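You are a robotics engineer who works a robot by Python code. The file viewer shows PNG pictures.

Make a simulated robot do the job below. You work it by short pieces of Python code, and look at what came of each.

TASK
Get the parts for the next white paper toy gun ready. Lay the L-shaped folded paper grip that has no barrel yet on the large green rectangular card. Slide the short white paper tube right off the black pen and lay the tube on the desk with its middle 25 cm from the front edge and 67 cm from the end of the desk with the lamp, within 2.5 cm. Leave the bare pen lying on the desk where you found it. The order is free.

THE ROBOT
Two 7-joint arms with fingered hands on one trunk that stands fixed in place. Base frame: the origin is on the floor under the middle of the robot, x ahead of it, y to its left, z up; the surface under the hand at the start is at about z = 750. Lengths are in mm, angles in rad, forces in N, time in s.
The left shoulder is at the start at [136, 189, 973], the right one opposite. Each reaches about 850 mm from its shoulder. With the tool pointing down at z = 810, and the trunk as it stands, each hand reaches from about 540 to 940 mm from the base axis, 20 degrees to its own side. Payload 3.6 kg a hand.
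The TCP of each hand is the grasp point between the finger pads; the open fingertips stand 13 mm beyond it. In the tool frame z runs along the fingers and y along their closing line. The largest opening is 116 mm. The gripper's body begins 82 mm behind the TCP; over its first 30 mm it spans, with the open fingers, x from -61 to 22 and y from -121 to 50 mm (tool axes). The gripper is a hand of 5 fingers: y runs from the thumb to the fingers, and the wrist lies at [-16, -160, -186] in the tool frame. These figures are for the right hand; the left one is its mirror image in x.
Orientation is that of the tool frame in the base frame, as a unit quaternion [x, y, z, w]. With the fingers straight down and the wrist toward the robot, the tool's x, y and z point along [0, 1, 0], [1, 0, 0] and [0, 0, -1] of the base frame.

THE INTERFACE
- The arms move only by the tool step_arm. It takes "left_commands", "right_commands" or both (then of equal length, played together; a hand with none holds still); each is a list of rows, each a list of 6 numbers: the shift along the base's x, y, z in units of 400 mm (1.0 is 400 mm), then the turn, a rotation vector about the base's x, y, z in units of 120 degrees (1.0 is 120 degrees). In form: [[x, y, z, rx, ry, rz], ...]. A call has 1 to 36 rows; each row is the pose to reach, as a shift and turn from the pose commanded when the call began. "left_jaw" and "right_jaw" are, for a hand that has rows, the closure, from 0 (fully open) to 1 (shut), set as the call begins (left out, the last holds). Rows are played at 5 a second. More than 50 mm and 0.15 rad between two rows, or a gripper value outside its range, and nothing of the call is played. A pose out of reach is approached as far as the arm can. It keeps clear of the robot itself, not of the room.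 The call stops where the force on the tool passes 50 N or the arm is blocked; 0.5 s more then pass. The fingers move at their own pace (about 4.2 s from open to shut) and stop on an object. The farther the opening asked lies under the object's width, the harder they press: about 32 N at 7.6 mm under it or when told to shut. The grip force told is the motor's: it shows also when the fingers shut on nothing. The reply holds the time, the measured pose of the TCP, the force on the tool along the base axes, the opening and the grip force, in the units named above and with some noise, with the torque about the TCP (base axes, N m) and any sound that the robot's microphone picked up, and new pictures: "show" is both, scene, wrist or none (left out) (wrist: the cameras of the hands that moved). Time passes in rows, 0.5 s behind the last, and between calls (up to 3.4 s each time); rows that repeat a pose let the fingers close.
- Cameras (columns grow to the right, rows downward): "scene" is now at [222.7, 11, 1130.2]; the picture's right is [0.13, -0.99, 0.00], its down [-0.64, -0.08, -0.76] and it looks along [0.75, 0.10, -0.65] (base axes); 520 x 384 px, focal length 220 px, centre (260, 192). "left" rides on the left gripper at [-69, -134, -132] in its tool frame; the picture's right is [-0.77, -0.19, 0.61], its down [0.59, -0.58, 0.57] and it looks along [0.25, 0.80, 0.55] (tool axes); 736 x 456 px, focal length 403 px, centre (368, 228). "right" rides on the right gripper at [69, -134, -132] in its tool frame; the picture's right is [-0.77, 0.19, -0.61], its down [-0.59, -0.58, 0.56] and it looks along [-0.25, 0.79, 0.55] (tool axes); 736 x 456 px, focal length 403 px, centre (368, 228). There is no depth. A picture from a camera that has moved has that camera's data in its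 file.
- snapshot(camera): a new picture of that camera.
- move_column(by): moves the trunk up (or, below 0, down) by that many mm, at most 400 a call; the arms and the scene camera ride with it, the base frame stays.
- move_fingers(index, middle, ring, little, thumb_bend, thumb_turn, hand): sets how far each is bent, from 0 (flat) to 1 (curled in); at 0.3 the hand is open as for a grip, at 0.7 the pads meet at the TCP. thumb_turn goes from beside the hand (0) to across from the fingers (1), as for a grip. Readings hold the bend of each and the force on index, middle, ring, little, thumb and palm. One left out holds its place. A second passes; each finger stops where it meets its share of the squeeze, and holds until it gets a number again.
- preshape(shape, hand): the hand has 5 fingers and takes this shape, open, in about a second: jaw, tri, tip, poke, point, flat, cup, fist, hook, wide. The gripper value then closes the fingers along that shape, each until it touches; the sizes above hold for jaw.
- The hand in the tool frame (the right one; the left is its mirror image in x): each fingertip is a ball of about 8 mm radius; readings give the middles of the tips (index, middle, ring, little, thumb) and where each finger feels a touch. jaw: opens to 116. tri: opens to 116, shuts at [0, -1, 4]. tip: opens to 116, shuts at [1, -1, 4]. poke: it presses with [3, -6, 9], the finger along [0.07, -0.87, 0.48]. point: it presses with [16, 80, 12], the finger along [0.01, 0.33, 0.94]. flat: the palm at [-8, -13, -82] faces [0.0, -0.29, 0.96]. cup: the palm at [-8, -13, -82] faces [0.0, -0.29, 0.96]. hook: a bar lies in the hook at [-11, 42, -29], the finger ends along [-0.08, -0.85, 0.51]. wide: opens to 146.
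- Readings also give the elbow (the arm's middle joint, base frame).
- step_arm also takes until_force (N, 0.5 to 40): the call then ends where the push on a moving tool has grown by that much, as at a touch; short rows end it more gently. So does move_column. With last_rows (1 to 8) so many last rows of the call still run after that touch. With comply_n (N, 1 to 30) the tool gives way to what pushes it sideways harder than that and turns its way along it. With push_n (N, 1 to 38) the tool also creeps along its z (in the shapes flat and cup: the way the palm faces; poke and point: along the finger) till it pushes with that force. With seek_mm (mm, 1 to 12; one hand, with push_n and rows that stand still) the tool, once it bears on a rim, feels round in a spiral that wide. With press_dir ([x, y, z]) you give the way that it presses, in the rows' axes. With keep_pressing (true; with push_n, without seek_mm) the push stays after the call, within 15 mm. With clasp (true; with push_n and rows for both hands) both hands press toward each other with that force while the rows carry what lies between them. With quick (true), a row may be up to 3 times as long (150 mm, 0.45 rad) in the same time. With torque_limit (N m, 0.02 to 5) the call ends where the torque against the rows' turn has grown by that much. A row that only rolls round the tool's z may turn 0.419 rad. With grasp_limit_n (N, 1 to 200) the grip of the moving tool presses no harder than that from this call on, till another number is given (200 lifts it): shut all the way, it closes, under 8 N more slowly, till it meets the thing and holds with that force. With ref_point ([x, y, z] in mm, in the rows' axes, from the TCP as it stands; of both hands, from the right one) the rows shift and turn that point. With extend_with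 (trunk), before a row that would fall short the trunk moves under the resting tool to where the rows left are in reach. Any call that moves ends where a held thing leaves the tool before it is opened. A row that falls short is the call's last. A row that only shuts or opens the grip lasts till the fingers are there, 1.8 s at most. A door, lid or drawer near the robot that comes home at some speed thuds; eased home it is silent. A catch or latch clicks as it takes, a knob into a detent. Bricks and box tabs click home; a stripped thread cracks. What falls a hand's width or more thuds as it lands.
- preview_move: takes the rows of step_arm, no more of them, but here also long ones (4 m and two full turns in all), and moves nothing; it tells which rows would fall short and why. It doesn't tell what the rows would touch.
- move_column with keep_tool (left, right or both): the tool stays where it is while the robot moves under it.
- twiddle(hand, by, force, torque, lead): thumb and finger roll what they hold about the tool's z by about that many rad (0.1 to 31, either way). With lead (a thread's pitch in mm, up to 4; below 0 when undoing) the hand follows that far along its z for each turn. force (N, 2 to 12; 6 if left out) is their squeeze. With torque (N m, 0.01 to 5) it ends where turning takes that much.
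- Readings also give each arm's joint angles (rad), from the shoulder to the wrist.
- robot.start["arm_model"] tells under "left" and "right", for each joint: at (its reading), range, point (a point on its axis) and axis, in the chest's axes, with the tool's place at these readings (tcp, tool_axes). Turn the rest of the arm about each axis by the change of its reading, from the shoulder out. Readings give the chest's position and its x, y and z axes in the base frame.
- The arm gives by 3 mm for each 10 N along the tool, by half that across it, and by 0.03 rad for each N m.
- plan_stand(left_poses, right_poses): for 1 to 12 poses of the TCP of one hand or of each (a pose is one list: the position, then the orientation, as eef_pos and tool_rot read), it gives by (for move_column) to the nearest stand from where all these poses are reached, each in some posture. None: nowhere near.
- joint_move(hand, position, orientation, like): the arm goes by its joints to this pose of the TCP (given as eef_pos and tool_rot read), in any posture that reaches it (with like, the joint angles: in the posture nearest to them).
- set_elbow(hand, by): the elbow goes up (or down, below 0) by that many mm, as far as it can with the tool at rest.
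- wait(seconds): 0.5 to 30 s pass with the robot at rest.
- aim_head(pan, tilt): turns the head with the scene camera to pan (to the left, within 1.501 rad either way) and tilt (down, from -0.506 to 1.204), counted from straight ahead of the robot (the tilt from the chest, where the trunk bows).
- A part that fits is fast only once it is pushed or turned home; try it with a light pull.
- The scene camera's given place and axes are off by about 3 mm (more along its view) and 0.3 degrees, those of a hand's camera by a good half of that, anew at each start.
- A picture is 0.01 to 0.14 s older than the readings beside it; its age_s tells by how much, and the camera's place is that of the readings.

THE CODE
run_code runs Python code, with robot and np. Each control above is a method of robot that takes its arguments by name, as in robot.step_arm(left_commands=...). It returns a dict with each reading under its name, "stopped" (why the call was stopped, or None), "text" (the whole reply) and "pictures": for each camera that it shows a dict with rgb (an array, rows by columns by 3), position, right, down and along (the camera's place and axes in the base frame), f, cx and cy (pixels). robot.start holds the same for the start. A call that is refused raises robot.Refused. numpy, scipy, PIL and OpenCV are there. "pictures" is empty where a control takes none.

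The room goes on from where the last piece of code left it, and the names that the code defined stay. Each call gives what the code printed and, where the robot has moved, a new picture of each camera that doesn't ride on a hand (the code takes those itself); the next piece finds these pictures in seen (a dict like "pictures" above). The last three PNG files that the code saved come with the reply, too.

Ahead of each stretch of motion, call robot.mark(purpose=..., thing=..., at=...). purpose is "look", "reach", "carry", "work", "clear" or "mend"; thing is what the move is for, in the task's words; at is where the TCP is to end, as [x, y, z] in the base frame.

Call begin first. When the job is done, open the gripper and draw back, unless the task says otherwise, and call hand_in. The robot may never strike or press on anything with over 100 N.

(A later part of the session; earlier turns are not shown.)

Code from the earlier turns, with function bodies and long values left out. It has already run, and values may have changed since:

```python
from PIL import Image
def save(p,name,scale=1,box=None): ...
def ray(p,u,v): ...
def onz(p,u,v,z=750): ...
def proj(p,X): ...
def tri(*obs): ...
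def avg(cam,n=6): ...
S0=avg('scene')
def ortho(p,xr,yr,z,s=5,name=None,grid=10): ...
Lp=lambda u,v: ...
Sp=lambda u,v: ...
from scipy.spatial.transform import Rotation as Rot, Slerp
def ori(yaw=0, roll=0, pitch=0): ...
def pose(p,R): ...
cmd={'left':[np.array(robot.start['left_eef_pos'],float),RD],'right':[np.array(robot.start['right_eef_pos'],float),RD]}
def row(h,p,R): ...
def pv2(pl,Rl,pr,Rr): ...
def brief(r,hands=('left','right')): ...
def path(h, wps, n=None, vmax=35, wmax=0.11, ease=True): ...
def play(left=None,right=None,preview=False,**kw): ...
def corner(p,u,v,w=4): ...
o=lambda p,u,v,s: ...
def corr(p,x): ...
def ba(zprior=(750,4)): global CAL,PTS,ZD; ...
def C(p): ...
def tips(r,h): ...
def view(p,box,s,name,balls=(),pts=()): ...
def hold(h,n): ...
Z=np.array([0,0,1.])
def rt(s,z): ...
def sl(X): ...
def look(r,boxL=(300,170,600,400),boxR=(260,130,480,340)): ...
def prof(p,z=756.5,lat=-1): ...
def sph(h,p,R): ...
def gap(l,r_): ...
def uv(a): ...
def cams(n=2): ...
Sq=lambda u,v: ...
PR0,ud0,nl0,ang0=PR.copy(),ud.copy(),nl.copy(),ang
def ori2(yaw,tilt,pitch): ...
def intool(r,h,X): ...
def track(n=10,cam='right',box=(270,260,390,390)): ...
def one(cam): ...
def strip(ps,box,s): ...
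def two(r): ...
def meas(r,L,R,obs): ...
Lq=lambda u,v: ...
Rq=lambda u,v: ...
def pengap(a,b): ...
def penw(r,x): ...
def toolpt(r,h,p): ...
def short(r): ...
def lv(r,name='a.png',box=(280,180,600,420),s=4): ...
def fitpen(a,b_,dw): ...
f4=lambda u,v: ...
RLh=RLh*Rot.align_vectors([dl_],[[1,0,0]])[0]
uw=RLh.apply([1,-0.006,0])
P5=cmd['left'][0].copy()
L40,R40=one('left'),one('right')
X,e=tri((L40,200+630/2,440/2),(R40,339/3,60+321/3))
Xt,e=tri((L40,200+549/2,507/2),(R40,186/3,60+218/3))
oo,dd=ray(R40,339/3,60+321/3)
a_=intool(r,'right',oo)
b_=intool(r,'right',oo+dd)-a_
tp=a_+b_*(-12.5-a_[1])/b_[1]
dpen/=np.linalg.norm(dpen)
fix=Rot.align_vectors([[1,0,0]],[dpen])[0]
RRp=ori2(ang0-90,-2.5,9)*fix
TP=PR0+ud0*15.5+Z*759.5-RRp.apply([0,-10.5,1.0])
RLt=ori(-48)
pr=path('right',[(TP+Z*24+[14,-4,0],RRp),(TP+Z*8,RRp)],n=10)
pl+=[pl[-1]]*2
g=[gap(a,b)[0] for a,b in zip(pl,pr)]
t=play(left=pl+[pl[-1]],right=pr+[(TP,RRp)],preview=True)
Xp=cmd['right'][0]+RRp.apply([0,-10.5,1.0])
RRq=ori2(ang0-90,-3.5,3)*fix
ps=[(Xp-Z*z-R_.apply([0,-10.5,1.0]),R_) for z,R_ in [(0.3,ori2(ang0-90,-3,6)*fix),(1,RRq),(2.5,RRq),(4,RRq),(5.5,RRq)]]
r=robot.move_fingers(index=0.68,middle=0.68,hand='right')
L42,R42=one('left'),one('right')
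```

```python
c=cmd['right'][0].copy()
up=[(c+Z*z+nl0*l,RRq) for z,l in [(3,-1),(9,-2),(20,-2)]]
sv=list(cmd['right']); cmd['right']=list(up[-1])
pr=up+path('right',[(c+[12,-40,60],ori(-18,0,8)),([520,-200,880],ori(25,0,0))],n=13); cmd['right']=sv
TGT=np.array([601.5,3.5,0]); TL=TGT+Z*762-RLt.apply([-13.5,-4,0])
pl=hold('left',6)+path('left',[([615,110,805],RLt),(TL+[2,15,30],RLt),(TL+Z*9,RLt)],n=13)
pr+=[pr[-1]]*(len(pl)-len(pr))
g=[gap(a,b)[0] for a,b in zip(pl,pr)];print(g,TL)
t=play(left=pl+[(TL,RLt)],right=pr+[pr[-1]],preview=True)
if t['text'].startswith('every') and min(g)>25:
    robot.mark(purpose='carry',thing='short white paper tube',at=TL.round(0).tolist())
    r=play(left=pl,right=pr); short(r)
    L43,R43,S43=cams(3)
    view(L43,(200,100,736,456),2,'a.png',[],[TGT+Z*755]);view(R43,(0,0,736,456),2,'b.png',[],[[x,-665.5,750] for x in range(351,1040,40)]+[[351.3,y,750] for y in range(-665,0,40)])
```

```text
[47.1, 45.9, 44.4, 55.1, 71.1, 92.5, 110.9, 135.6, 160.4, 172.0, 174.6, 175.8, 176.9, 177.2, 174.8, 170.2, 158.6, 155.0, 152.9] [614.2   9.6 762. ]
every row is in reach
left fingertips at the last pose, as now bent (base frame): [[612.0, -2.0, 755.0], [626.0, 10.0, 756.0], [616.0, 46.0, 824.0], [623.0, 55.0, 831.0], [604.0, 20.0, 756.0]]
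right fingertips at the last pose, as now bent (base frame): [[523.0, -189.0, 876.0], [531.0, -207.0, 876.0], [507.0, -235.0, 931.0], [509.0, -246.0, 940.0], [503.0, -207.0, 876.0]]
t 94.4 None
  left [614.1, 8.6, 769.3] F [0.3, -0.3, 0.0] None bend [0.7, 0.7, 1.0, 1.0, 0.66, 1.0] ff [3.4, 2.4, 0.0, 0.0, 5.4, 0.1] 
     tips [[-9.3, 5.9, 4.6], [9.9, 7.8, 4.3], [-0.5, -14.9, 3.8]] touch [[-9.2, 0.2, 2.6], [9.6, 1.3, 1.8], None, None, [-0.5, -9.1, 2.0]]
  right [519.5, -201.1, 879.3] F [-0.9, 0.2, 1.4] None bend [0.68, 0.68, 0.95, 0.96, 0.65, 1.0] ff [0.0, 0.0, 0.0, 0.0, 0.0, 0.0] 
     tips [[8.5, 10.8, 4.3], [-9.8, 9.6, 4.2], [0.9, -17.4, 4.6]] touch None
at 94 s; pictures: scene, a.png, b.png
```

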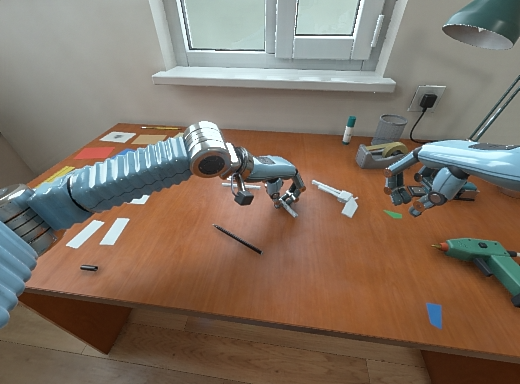

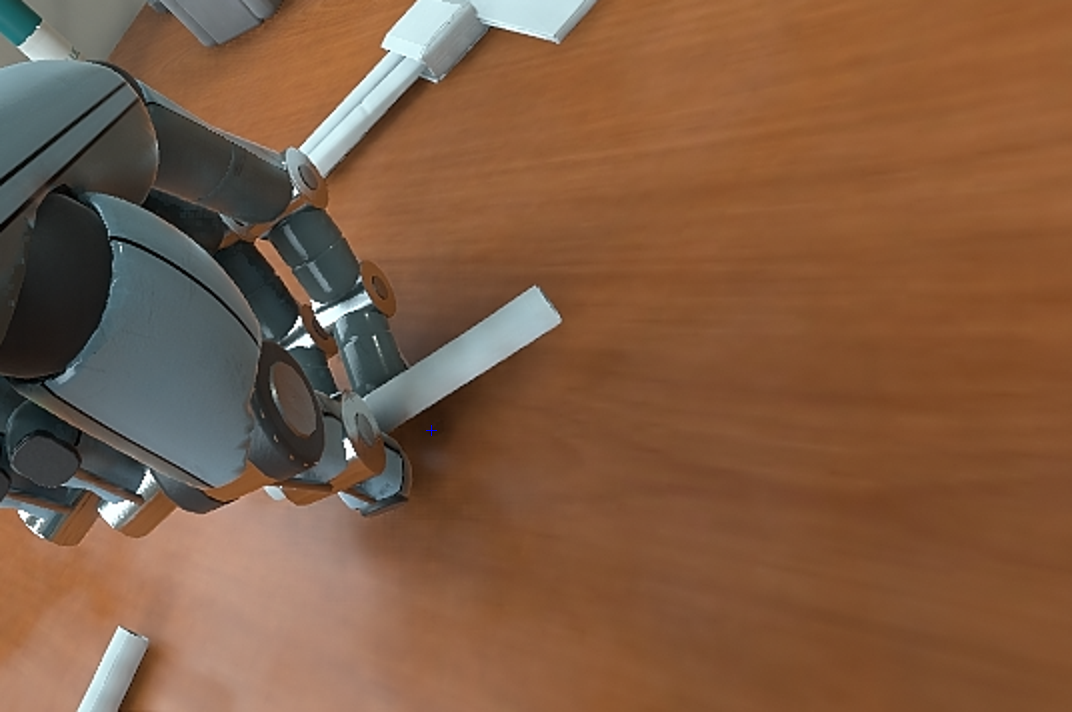

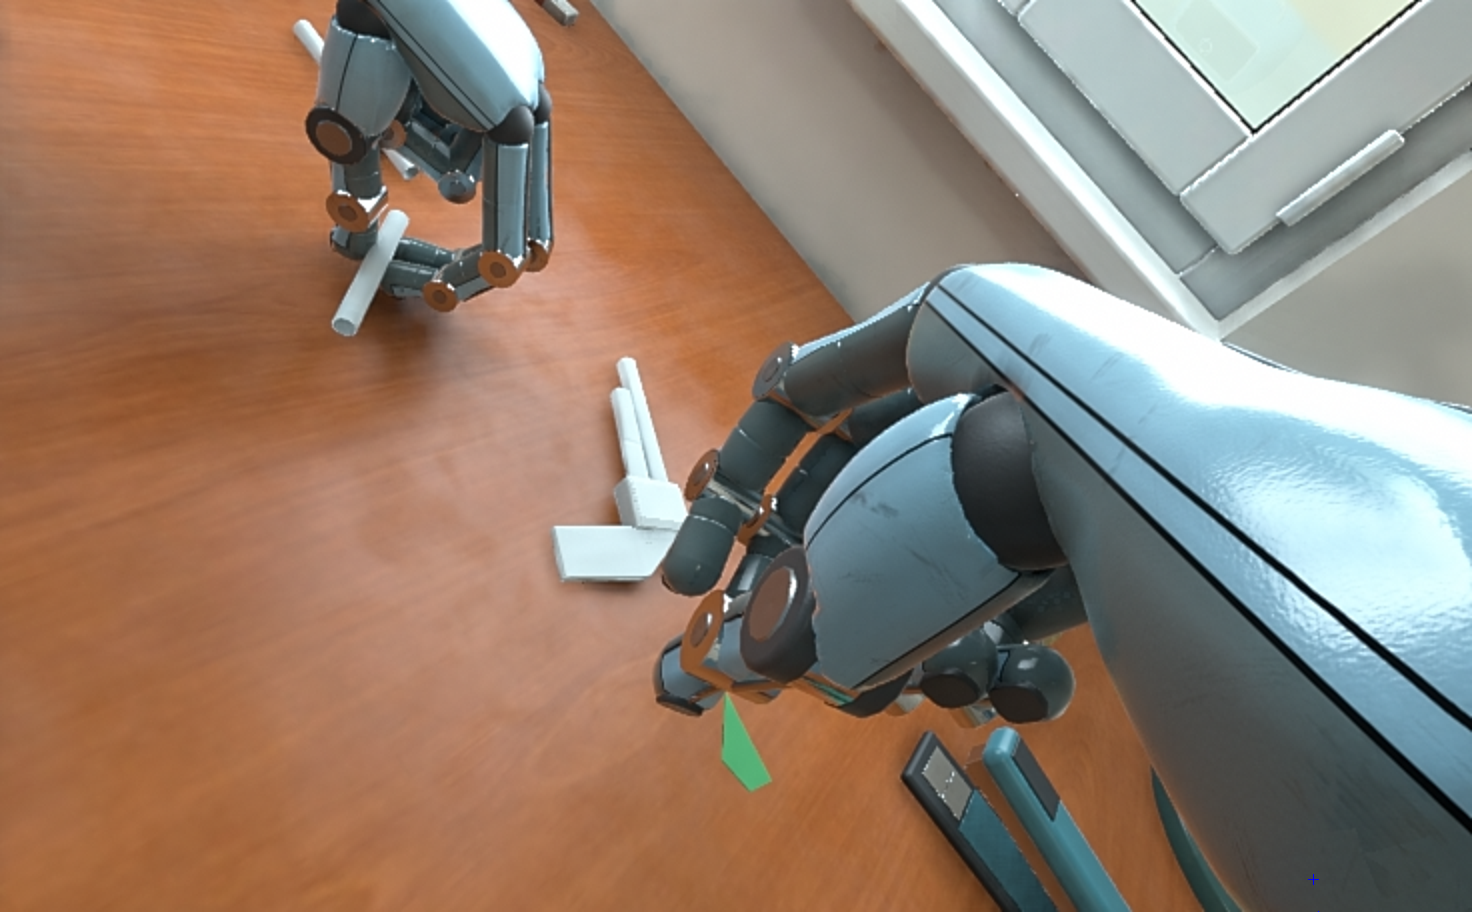

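```python
c=cmd['left'][0].copy()
r=play(left=[(c-Z*z,RLt) for z in (2,4,5.3,6.3)],until_force=2.0); short(r); cmd['left'][1]=RLt
robot.mark(purpose='clear',thing='short white paper tube',at=[560,260,900])
r=play(left=hold('left',1),left_jaw=0.85); short(r)
L44,R44=one('left'),one('right')
view(L44,(300,180,560,400),4,'a.png',[],[TGT+Z*755]);view(R44,(120,50,300,200),6,'b.png',[],[TGT+Z*755])
```

```text
t 96.0 stopped in row 4 (left hand): the force on the tool changed by as much as was asked; the commanded pose now lies on the row's line, as far along as the tool got
  left [614.8, 8.4, 763.3] F [-0.5, -0.2, 1.3] None bend [0.7, 0.7, 1.0, 1.0, 0.66, 1.0] ff [3.3, 2.4, 0.0, 0.0, 6.4, 0.0] 
     tips [[-9.3, 5.9, 4.6], [9.9, 7.8, 4.3], [-0.5, -14.9, 3.8]] touch [[-8.6, 0.2, 3.0], [10.0, 1.0, 2.1], None, None, [-0.5, -10.7, 3.8]]
  right [519.4, -201.1, 879.2] F [0.5, 1.2, -0.3] None bend [0.68, 0.68, 0.95, 0.96, 0.65, 1.0] ff [0.0, 0.0, 0.0, 0.1, 0.0, 0.1] 
     tips [[8.5, 10.8, 4.3], [-9.8, 9.6, 4.2], [0.9, -17.4, 4.6]] touch None
t 97.5 None
  left [614.8, 8.3, 763.1] F [0.4, 0.0, 0.0] [0.1, -0.26, 1.14] bend [0.64, 0.64, 0.96, 0.97, 0.65, 1.0] ff [0.1, 0.0, 0.0, 0.0, 0.8, 0.0] 
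     tips [[-9.4, 15.6, 4.7], [10.2, 15.7, 4.2], [0.4, -16.5, 2.8]] touch [None, None, None, None, [-4.0, -22.0, 13.8]]
  right [519.5, -201.1, 879.1] F [0.0, 0.3, 0.2] [-0.1, 0.16, 0.08] bend [0.68, 0.68, 0.95, 0.96, 0.65, 1.0] ff [0.0, 0.0, 0.0, 0.0, 0.0, 0.1] 
     tips [[8.5, 10.8, 4.3], [-9.8, 9.6, 4.2], [0.9, -17.4, 4.6]] touch None
at 98 s; pictures: scene, a.png, b.png
```

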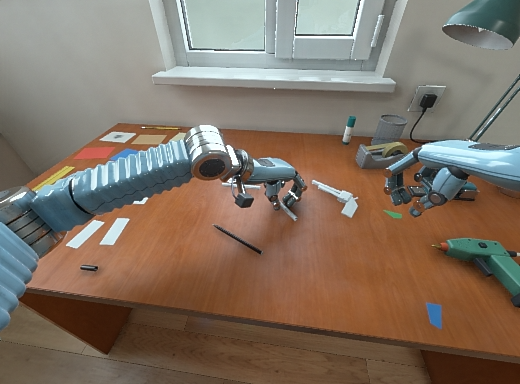

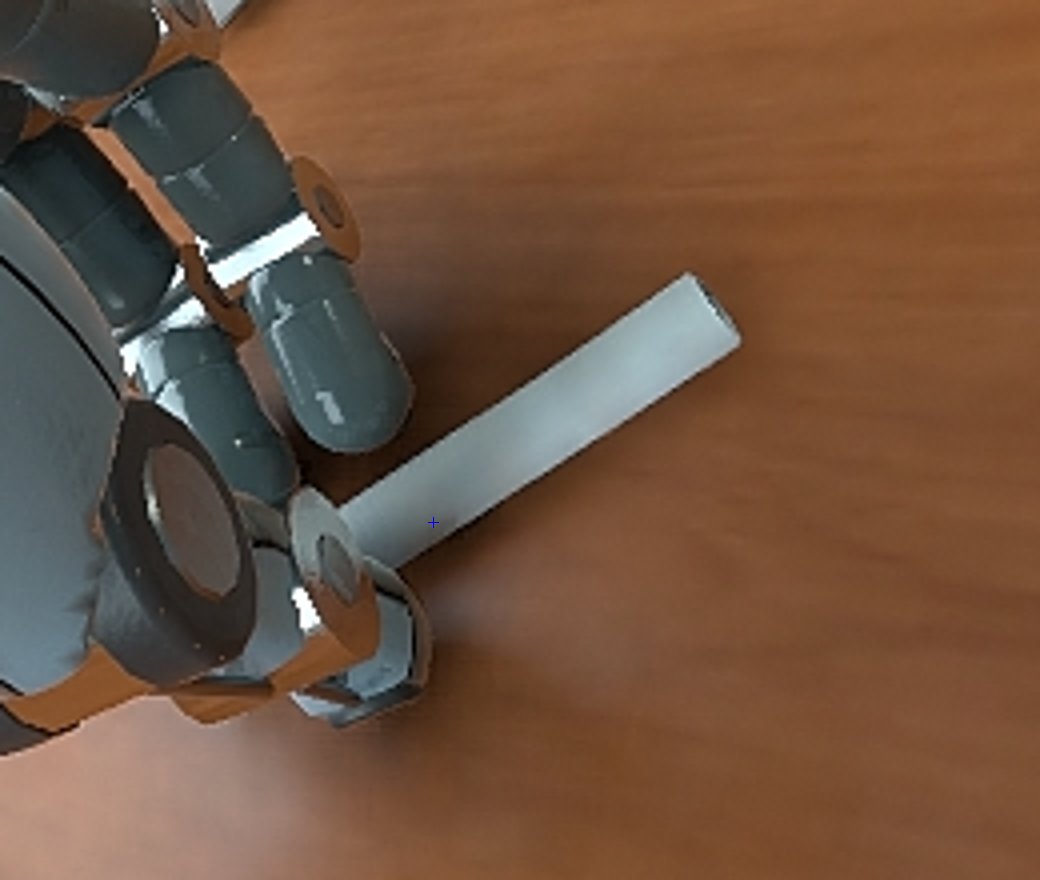

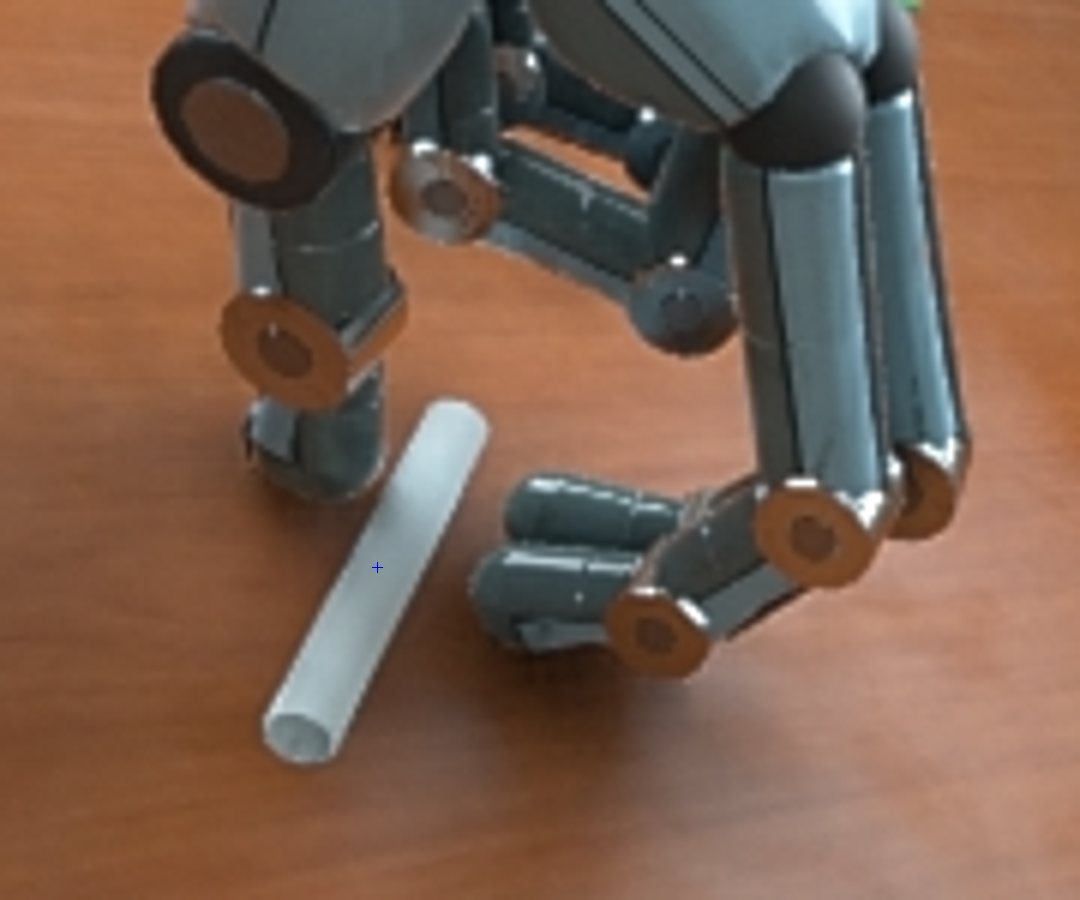

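```python
c=cmd['left'][0].copy()
up=[(c+Z*z,RLt) for z in (3,10,24)]
sv=list(cmd['left']); cmd['left']=list(up[-1])
pl=up+path('left',[(c+[-5,25,65],ori(-45)),([560,300,920],ori(-15))],n=13); cmd['left']=sv
robot.mark(purpose='clear',thing='short white paper tube',at=[560,300,920])
r=play(left=pl,right=hold('right',len(pl)),left_jaw=0.0,right_jaw=0.0); short(r)
L45,R45,S45=cams(4)
a=ortho(C(S0),(330,1060),(-700,750),751,1,None,50); b=ortho(S45,(330,1060),(-700,750),751,1,None,50)
Image.fromarray(np.vstack([a,b])).save('a.png')
Image.fromarray(np.hstack([ortho(p,(440,700),(-60,190),755,3,None,20) for p in (S45,R45)])).save('b.png')
Image.fromarray(np.hstack([ortho(p,(750,880),(130,270),755,5,None,20) for p in (S45,L45)])).save('c.png')
```

```text
t 101.2 None
  left [561.1, 299.6, 921.6] F [0.0, -0.4, 0.7] None bend [0.3, 0.3, 0.95, 0.96, 0.28, 0.98] ff [0.1, 0.1, 0.0, 0.0, 0.0, 0.1] 
     tips [[-8.7, 64.9, 5.4], [8.7, 64.7, 5.0], [-0.3, -66.9, 4.2]] touch None
  right [519.5, -201.1, 879.2] F [0.6, -1.2, 0.4] None bend [0.3, 0.3, 0.95, 0.96, 0.26, 0.98] ff [0.1, 0.0, 0.0, 0.0, 0.1, 0.0] 
     tips [[9.2, 64.3, 3.6], [-9.9, 66.5, 4.7], [-0.3, -65.4, 4.1]] touch None
at 101 s; pictures: scene, a.png, b.png, c.png
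```

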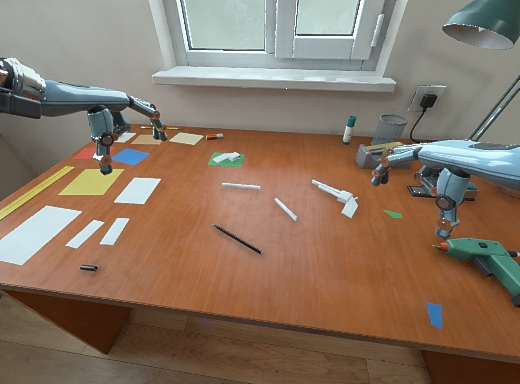

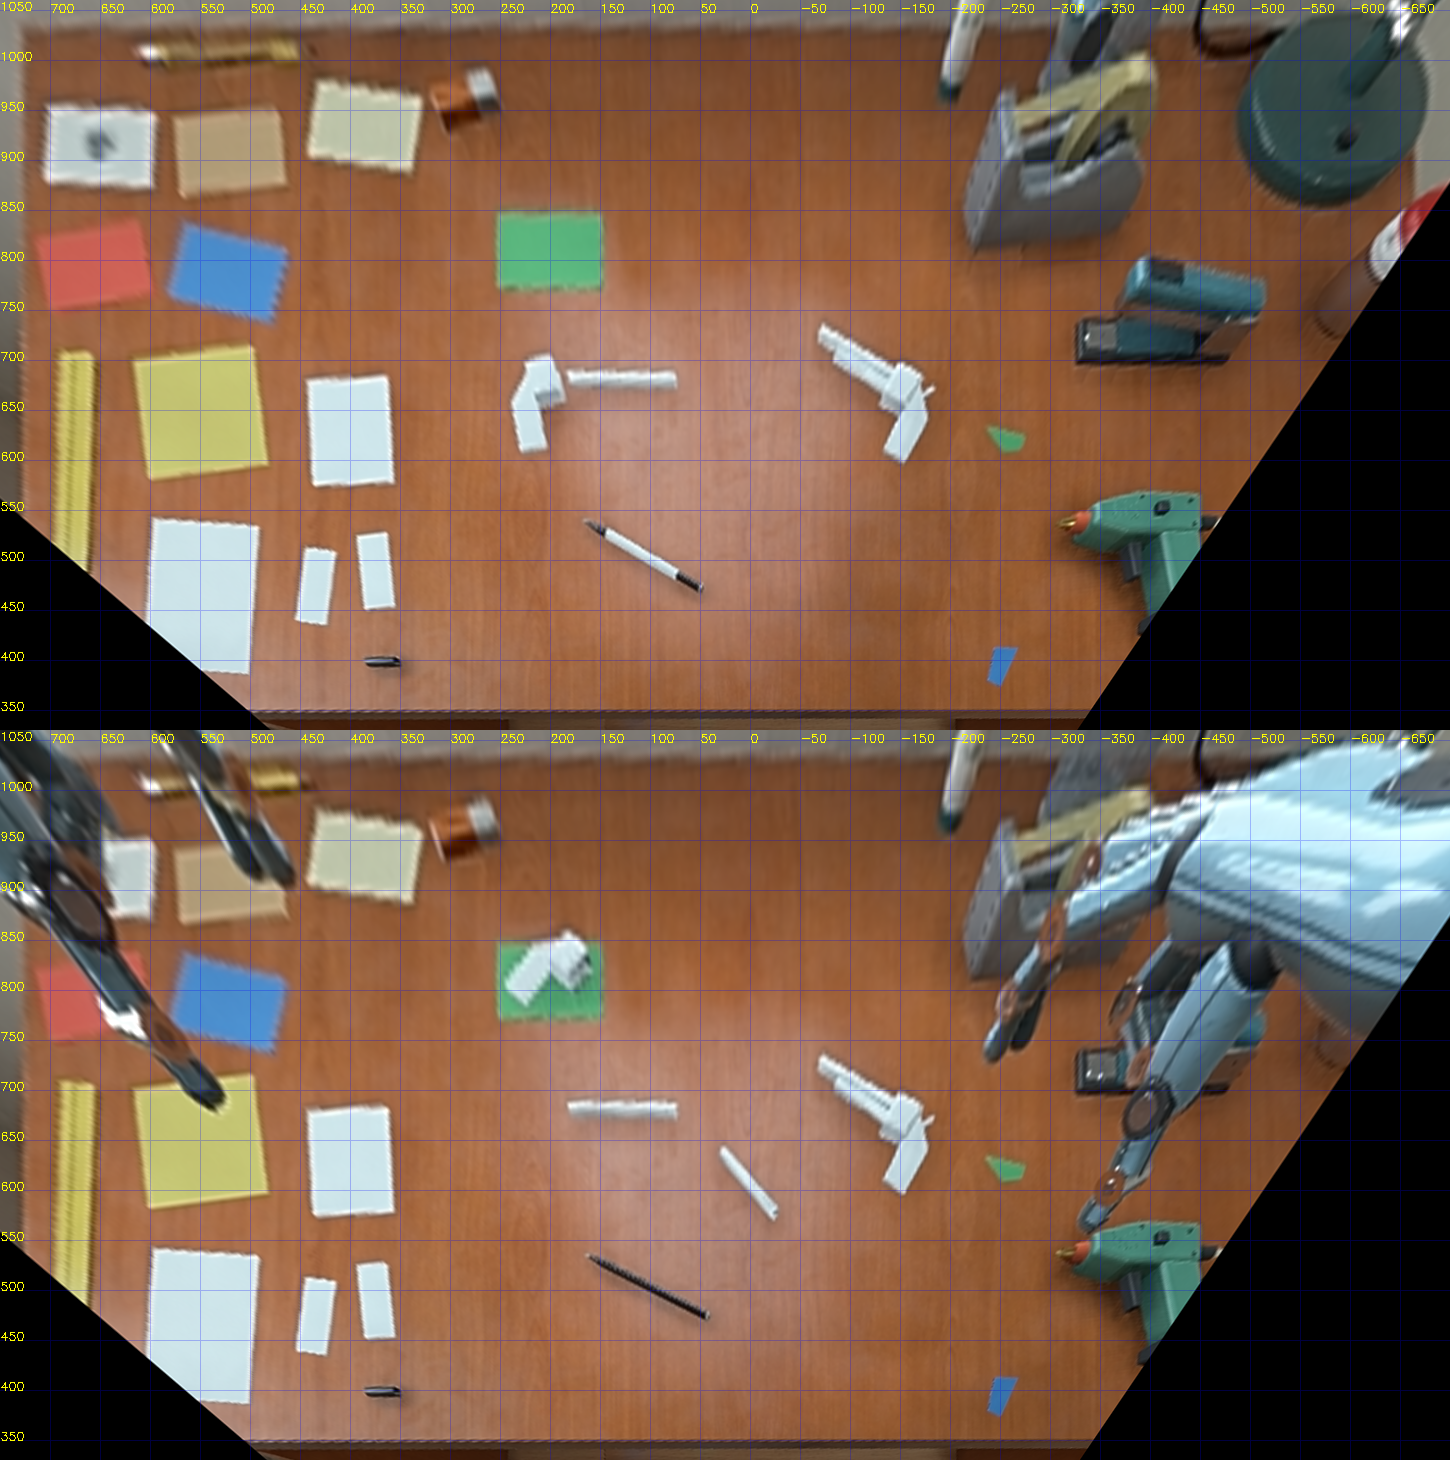

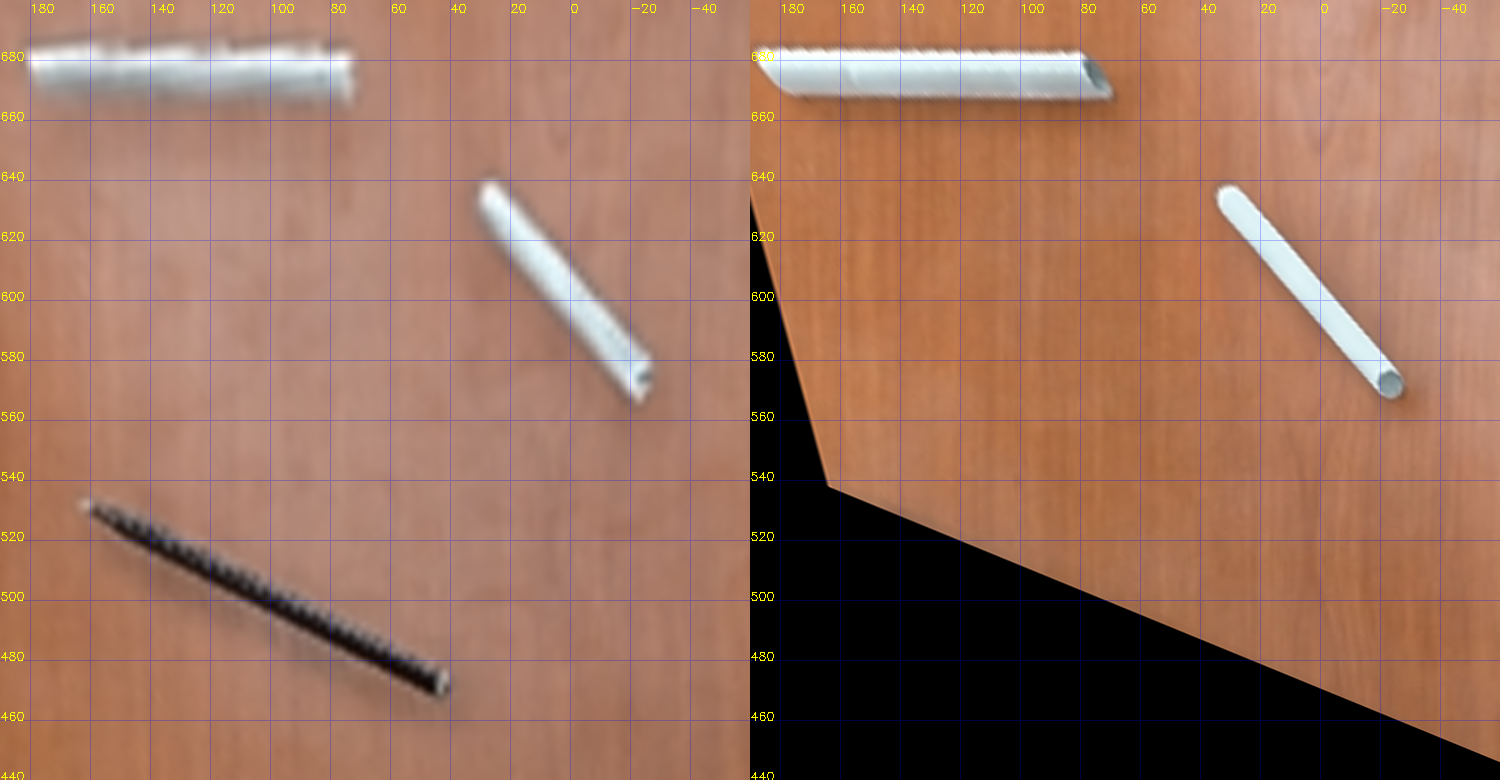

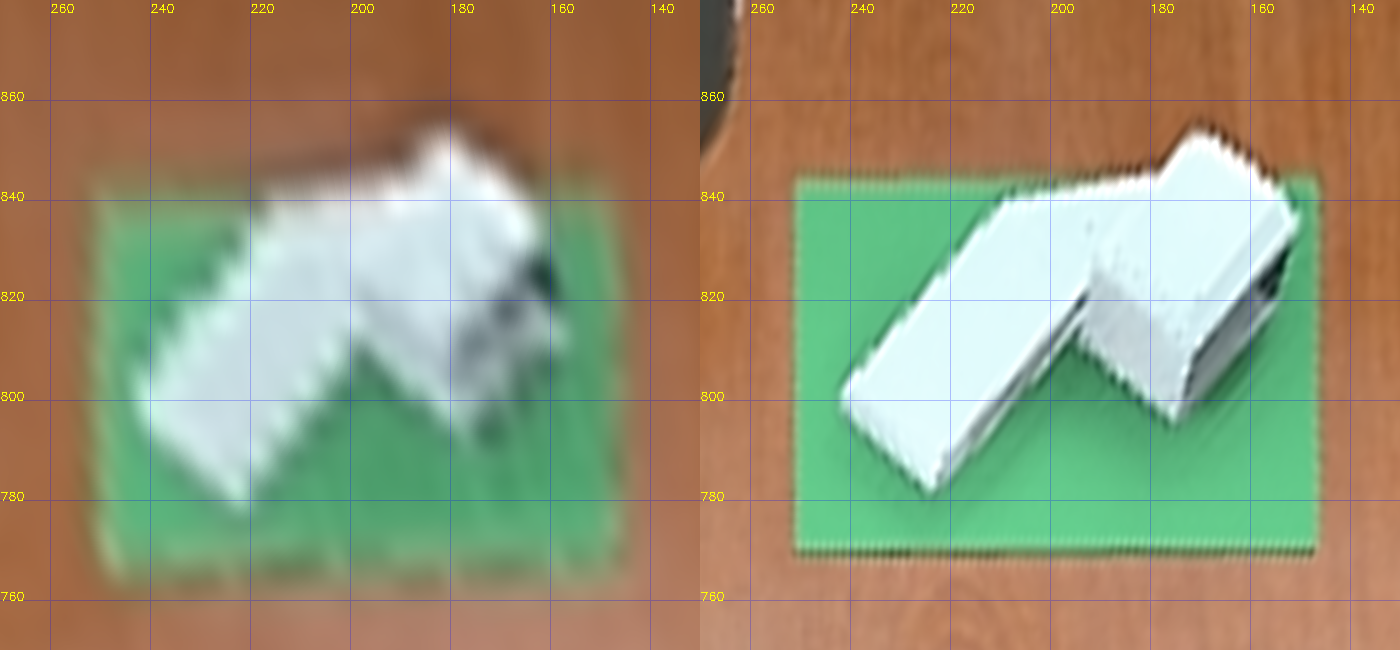

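Request:
hand_in()

```text
Handed in.
```

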